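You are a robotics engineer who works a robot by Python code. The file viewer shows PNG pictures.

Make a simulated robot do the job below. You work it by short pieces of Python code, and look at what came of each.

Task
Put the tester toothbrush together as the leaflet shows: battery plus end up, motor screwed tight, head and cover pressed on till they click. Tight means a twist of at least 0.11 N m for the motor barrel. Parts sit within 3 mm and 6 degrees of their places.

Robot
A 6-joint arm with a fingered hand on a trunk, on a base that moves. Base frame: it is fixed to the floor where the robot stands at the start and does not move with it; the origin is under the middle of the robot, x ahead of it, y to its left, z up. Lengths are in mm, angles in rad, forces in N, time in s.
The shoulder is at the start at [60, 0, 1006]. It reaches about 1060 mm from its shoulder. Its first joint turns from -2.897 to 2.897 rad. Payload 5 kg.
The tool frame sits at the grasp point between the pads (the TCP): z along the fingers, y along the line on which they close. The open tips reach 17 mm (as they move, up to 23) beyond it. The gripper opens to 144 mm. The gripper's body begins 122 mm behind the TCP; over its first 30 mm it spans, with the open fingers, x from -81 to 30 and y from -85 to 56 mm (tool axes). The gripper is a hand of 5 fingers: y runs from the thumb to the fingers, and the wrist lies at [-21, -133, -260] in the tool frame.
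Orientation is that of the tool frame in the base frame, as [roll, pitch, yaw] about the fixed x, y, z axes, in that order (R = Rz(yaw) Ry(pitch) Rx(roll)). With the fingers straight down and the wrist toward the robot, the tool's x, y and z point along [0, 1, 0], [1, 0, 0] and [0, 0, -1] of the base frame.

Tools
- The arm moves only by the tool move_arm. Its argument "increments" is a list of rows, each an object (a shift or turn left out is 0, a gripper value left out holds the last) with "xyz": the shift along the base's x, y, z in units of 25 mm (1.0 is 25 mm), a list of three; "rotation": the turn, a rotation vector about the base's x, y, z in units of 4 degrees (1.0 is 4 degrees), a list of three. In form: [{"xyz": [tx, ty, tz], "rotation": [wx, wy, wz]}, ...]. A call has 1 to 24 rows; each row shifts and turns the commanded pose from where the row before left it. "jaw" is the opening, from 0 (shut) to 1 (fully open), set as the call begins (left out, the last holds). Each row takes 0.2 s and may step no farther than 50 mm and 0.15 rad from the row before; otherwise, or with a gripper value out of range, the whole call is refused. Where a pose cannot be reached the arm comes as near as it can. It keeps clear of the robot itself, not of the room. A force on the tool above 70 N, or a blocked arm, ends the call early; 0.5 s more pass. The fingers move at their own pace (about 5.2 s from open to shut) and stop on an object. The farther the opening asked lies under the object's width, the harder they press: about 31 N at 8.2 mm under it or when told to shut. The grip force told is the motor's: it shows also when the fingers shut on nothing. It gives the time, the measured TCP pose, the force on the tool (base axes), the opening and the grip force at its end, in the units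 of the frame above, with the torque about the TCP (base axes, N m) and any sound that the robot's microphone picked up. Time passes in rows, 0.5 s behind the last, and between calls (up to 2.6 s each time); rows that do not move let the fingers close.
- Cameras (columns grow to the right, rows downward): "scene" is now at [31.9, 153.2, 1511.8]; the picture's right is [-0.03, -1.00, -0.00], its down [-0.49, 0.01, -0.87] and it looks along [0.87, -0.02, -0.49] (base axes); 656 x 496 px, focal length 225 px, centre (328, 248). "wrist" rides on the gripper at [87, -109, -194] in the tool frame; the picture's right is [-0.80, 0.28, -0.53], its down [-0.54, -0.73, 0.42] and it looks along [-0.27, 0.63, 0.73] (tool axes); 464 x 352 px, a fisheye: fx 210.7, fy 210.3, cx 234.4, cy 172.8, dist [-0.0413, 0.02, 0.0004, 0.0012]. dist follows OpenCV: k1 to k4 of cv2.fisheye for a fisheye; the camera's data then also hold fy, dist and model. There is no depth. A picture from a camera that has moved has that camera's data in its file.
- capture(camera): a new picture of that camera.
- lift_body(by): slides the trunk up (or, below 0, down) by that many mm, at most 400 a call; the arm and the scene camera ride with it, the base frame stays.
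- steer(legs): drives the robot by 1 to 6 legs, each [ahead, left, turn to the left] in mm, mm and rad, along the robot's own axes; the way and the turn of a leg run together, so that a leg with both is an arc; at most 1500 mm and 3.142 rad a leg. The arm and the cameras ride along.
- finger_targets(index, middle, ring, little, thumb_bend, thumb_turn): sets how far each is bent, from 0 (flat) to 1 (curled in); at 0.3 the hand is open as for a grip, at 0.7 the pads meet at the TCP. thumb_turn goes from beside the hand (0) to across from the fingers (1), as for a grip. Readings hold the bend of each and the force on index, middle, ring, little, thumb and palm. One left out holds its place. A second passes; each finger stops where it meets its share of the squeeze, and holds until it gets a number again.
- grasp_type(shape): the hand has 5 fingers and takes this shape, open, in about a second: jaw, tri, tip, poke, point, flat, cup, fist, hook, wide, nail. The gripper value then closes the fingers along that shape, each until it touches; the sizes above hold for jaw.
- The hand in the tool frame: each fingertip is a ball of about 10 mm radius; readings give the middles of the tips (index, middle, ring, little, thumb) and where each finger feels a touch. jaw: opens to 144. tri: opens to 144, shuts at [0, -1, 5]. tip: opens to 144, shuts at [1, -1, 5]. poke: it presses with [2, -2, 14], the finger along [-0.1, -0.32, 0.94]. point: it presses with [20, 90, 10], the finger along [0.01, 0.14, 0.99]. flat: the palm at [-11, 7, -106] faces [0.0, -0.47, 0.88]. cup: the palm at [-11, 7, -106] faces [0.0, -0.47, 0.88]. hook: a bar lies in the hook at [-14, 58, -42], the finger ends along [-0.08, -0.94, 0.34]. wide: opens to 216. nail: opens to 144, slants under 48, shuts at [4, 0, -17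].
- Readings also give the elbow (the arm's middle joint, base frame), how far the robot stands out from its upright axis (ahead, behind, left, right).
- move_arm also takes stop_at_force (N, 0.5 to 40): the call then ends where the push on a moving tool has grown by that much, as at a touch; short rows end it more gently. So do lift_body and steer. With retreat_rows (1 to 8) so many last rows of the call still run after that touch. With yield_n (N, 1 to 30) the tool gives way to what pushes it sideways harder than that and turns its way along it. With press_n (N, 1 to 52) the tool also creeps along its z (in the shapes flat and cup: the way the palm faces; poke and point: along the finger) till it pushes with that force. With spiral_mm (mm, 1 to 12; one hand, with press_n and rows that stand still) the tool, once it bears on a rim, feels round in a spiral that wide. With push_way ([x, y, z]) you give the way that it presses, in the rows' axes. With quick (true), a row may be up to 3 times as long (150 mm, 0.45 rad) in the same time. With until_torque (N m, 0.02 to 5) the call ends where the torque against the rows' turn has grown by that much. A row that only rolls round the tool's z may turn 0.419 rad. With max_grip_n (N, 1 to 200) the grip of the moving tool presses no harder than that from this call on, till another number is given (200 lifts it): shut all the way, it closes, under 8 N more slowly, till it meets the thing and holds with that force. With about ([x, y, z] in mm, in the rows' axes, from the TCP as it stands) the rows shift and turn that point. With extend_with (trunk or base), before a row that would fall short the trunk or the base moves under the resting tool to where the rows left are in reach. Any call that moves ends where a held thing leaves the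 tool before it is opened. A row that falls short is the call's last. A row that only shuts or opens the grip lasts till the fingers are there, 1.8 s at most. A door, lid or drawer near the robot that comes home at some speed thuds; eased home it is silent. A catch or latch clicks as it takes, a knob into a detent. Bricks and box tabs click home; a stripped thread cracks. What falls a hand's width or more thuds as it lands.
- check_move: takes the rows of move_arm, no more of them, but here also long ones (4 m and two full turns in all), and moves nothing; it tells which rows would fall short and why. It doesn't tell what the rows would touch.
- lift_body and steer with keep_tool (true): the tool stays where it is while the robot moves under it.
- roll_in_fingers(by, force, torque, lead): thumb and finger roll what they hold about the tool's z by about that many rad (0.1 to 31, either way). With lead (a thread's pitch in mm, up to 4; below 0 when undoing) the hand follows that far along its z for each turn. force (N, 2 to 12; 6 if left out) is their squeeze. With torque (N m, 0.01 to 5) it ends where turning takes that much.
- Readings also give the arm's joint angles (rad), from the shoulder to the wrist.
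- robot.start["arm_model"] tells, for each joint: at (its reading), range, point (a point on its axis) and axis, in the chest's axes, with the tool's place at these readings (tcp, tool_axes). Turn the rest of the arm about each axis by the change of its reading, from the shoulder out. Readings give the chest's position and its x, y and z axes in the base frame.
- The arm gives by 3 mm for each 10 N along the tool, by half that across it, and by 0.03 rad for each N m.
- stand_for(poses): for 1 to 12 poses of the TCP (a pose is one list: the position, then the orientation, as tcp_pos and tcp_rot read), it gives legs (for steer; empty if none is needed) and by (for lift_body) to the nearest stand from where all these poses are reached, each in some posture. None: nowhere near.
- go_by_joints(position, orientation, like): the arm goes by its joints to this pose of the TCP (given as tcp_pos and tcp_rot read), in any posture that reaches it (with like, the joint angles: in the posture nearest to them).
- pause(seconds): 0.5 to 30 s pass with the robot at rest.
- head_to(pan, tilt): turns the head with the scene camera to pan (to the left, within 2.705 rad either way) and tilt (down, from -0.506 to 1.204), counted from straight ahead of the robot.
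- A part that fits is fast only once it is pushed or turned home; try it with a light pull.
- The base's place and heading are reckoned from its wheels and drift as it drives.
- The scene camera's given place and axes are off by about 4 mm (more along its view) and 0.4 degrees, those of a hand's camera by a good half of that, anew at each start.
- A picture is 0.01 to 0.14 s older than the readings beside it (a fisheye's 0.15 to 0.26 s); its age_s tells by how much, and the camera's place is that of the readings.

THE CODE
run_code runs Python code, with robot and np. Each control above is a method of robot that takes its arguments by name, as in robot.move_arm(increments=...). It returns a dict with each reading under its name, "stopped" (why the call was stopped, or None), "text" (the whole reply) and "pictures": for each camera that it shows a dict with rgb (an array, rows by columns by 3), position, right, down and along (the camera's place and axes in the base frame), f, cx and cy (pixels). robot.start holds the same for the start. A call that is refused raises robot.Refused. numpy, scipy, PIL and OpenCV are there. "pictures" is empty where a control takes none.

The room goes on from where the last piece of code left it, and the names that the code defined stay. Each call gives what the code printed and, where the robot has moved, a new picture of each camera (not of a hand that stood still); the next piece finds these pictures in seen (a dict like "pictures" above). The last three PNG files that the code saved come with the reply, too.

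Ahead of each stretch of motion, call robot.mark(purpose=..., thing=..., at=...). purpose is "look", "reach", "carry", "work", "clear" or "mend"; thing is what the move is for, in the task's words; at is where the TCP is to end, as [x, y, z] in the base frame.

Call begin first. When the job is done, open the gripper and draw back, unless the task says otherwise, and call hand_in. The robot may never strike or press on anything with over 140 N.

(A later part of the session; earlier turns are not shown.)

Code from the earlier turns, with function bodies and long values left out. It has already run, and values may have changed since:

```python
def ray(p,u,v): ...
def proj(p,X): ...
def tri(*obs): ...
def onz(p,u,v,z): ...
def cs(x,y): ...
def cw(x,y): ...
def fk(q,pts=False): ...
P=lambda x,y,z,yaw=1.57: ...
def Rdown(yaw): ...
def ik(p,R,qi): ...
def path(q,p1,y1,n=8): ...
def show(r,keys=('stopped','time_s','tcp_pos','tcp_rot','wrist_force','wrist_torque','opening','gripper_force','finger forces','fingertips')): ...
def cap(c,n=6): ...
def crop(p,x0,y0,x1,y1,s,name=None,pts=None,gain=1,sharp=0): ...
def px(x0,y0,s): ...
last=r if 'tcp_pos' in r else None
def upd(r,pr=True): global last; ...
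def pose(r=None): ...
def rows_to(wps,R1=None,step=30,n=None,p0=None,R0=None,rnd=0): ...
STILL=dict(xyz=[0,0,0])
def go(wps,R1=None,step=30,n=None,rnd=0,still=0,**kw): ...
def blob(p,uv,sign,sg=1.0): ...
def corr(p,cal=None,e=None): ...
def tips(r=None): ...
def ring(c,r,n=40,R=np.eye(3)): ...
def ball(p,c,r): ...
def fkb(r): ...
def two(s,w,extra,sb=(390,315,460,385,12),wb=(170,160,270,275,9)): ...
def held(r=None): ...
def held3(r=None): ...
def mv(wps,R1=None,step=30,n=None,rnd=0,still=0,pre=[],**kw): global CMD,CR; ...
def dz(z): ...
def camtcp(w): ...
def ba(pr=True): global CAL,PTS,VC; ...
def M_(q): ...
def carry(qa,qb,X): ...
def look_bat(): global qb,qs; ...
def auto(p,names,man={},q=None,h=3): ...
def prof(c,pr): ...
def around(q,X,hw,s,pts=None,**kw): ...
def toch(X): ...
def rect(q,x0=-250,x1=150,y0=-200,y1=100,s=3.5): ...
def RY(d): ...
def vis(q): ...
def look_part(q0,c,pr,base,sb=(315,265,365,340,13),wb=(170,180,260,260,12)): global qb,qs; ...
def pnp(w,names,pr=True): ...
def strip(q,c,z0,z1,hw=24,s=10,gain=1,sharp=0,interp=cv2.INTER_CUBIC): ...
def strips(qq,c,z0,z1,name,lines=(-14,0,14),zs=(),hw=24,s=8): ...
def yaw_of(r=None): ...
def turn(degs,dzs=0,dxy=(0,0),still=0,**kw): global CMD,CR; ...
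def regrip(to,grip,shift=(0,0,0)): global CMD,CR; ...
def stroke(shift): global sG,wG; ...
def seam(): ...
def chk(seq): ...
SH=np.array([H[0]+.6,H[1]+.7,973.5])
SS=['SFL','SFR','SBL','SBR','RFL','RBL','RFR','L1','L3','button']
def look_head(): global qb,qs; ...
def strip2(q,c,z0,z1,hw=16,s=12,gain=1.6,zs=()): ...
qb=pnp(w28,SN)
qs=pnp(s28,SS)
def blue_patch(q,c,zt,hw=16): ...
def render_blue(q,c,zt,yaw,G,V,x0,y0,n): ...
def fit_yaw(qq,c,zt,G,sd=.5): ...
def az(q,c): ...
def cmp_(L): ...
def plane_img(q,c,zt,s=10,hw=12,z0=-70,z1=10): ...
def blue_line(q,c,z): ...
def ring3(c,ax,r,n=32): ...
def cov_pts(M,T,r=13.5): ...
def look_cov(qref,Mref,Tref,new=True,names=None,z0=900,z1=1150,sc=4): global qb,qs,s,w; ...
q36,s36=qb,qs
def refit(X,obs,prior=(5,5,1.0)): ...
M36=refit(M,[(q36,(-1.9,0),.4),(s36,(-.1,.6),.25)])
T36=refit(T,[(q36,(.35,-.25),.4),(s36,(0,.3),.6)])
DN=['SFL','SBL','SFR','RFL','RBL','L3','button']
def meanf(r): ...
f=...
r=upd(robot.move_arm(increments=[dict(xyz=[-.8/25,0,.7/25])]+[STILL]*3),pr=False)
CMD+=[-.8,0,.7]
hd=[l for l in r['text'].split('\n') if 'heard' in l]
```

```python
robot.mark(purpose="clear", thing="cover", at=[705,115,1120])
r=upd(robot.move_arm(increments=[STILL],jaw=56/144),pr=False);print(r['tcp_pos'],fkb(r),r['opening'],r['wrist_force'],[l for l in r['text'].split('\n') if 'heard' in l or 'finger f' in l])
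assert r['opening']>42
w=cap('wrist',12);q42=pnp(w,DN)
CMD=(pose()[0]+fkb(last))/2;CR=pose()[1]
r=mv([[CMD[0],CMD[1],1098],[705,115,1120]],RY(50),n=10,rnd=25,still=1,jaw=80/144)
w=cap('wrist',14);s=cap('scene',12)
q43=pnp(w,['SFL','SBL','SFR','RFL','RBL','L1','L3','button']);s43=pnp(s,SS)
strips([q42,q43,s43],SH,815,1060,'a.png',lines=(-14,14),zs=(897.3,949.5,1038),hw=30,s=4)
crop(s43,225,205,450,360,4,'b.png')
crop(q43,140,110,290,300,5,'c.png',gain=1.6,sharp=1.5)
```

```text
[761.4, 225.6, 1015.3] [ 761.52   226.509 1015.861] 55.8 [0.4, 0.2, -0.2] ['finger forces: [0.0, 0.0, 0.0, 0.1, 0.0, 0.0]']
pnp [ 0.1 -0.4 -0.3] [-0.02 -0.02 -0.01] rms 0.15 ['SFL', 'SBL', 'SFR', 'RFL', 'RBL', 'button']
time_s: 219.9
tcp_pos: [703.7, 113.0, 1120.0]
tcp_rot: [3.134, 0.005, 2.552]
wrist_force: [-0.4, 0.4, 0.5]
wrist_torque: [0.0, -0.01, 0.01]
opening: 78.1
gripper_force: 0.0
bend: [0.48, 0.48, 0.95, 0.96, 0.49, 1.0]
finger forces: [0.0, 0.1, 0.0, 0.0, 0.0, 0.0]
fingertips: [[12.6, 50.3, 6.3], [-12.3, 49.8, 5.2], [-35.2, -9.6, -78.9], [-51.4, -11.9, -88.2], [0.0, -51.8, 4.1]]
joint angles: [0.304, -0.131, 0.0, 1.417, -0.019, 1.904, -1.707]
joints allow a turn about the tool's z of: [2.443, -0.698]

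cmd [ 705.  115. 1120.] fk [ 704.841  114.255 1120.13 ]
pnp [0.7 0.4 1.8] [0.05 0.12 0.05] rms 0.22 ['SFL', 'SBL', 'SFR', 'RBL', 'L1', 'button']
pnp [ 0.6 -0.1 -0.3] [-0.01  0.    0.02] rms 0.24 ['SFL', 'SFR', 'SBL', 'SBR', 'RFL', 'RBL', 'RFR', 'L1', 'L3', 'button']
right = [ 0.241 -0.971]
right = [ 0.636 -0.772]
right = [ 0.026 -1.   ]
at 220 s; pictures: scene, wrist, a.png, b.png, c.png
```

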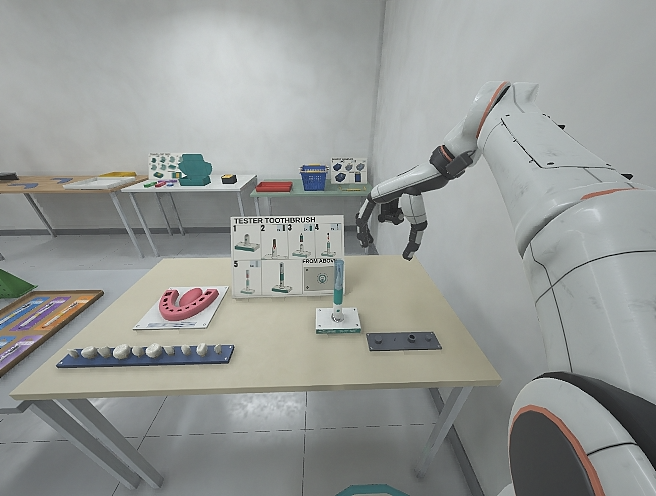

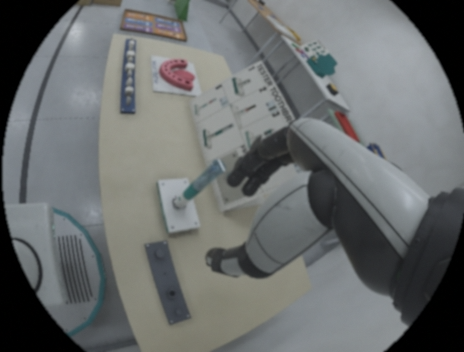

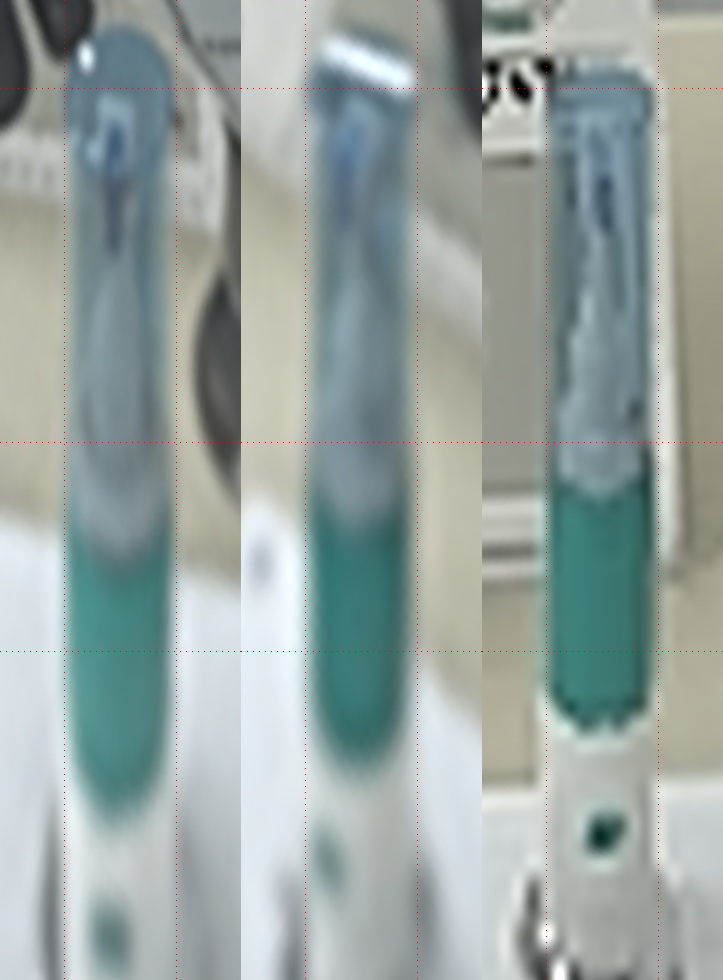

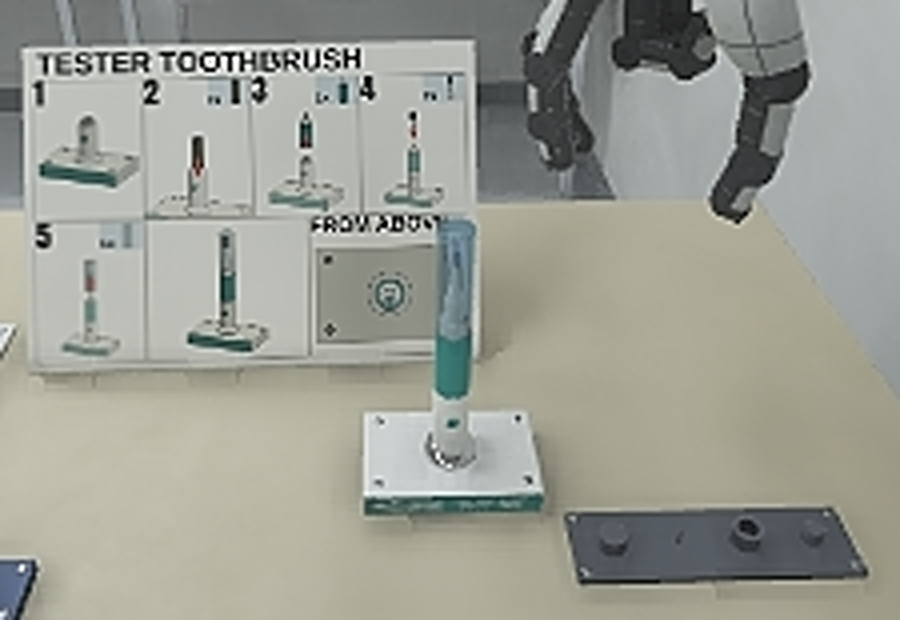

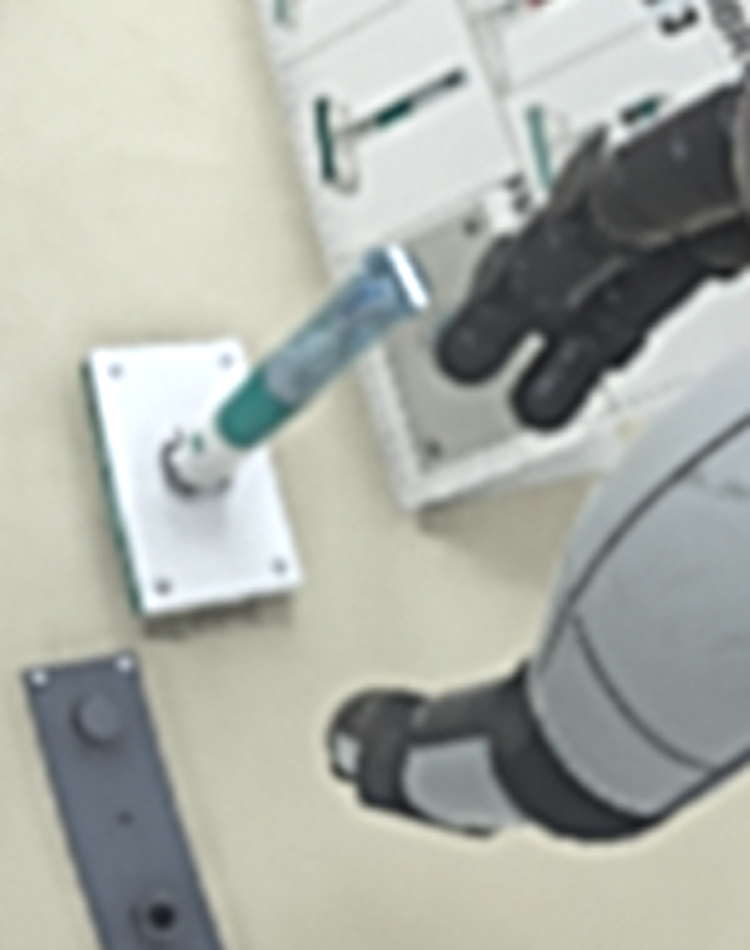

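Request:
hand_in()

```text
Handed in.
```

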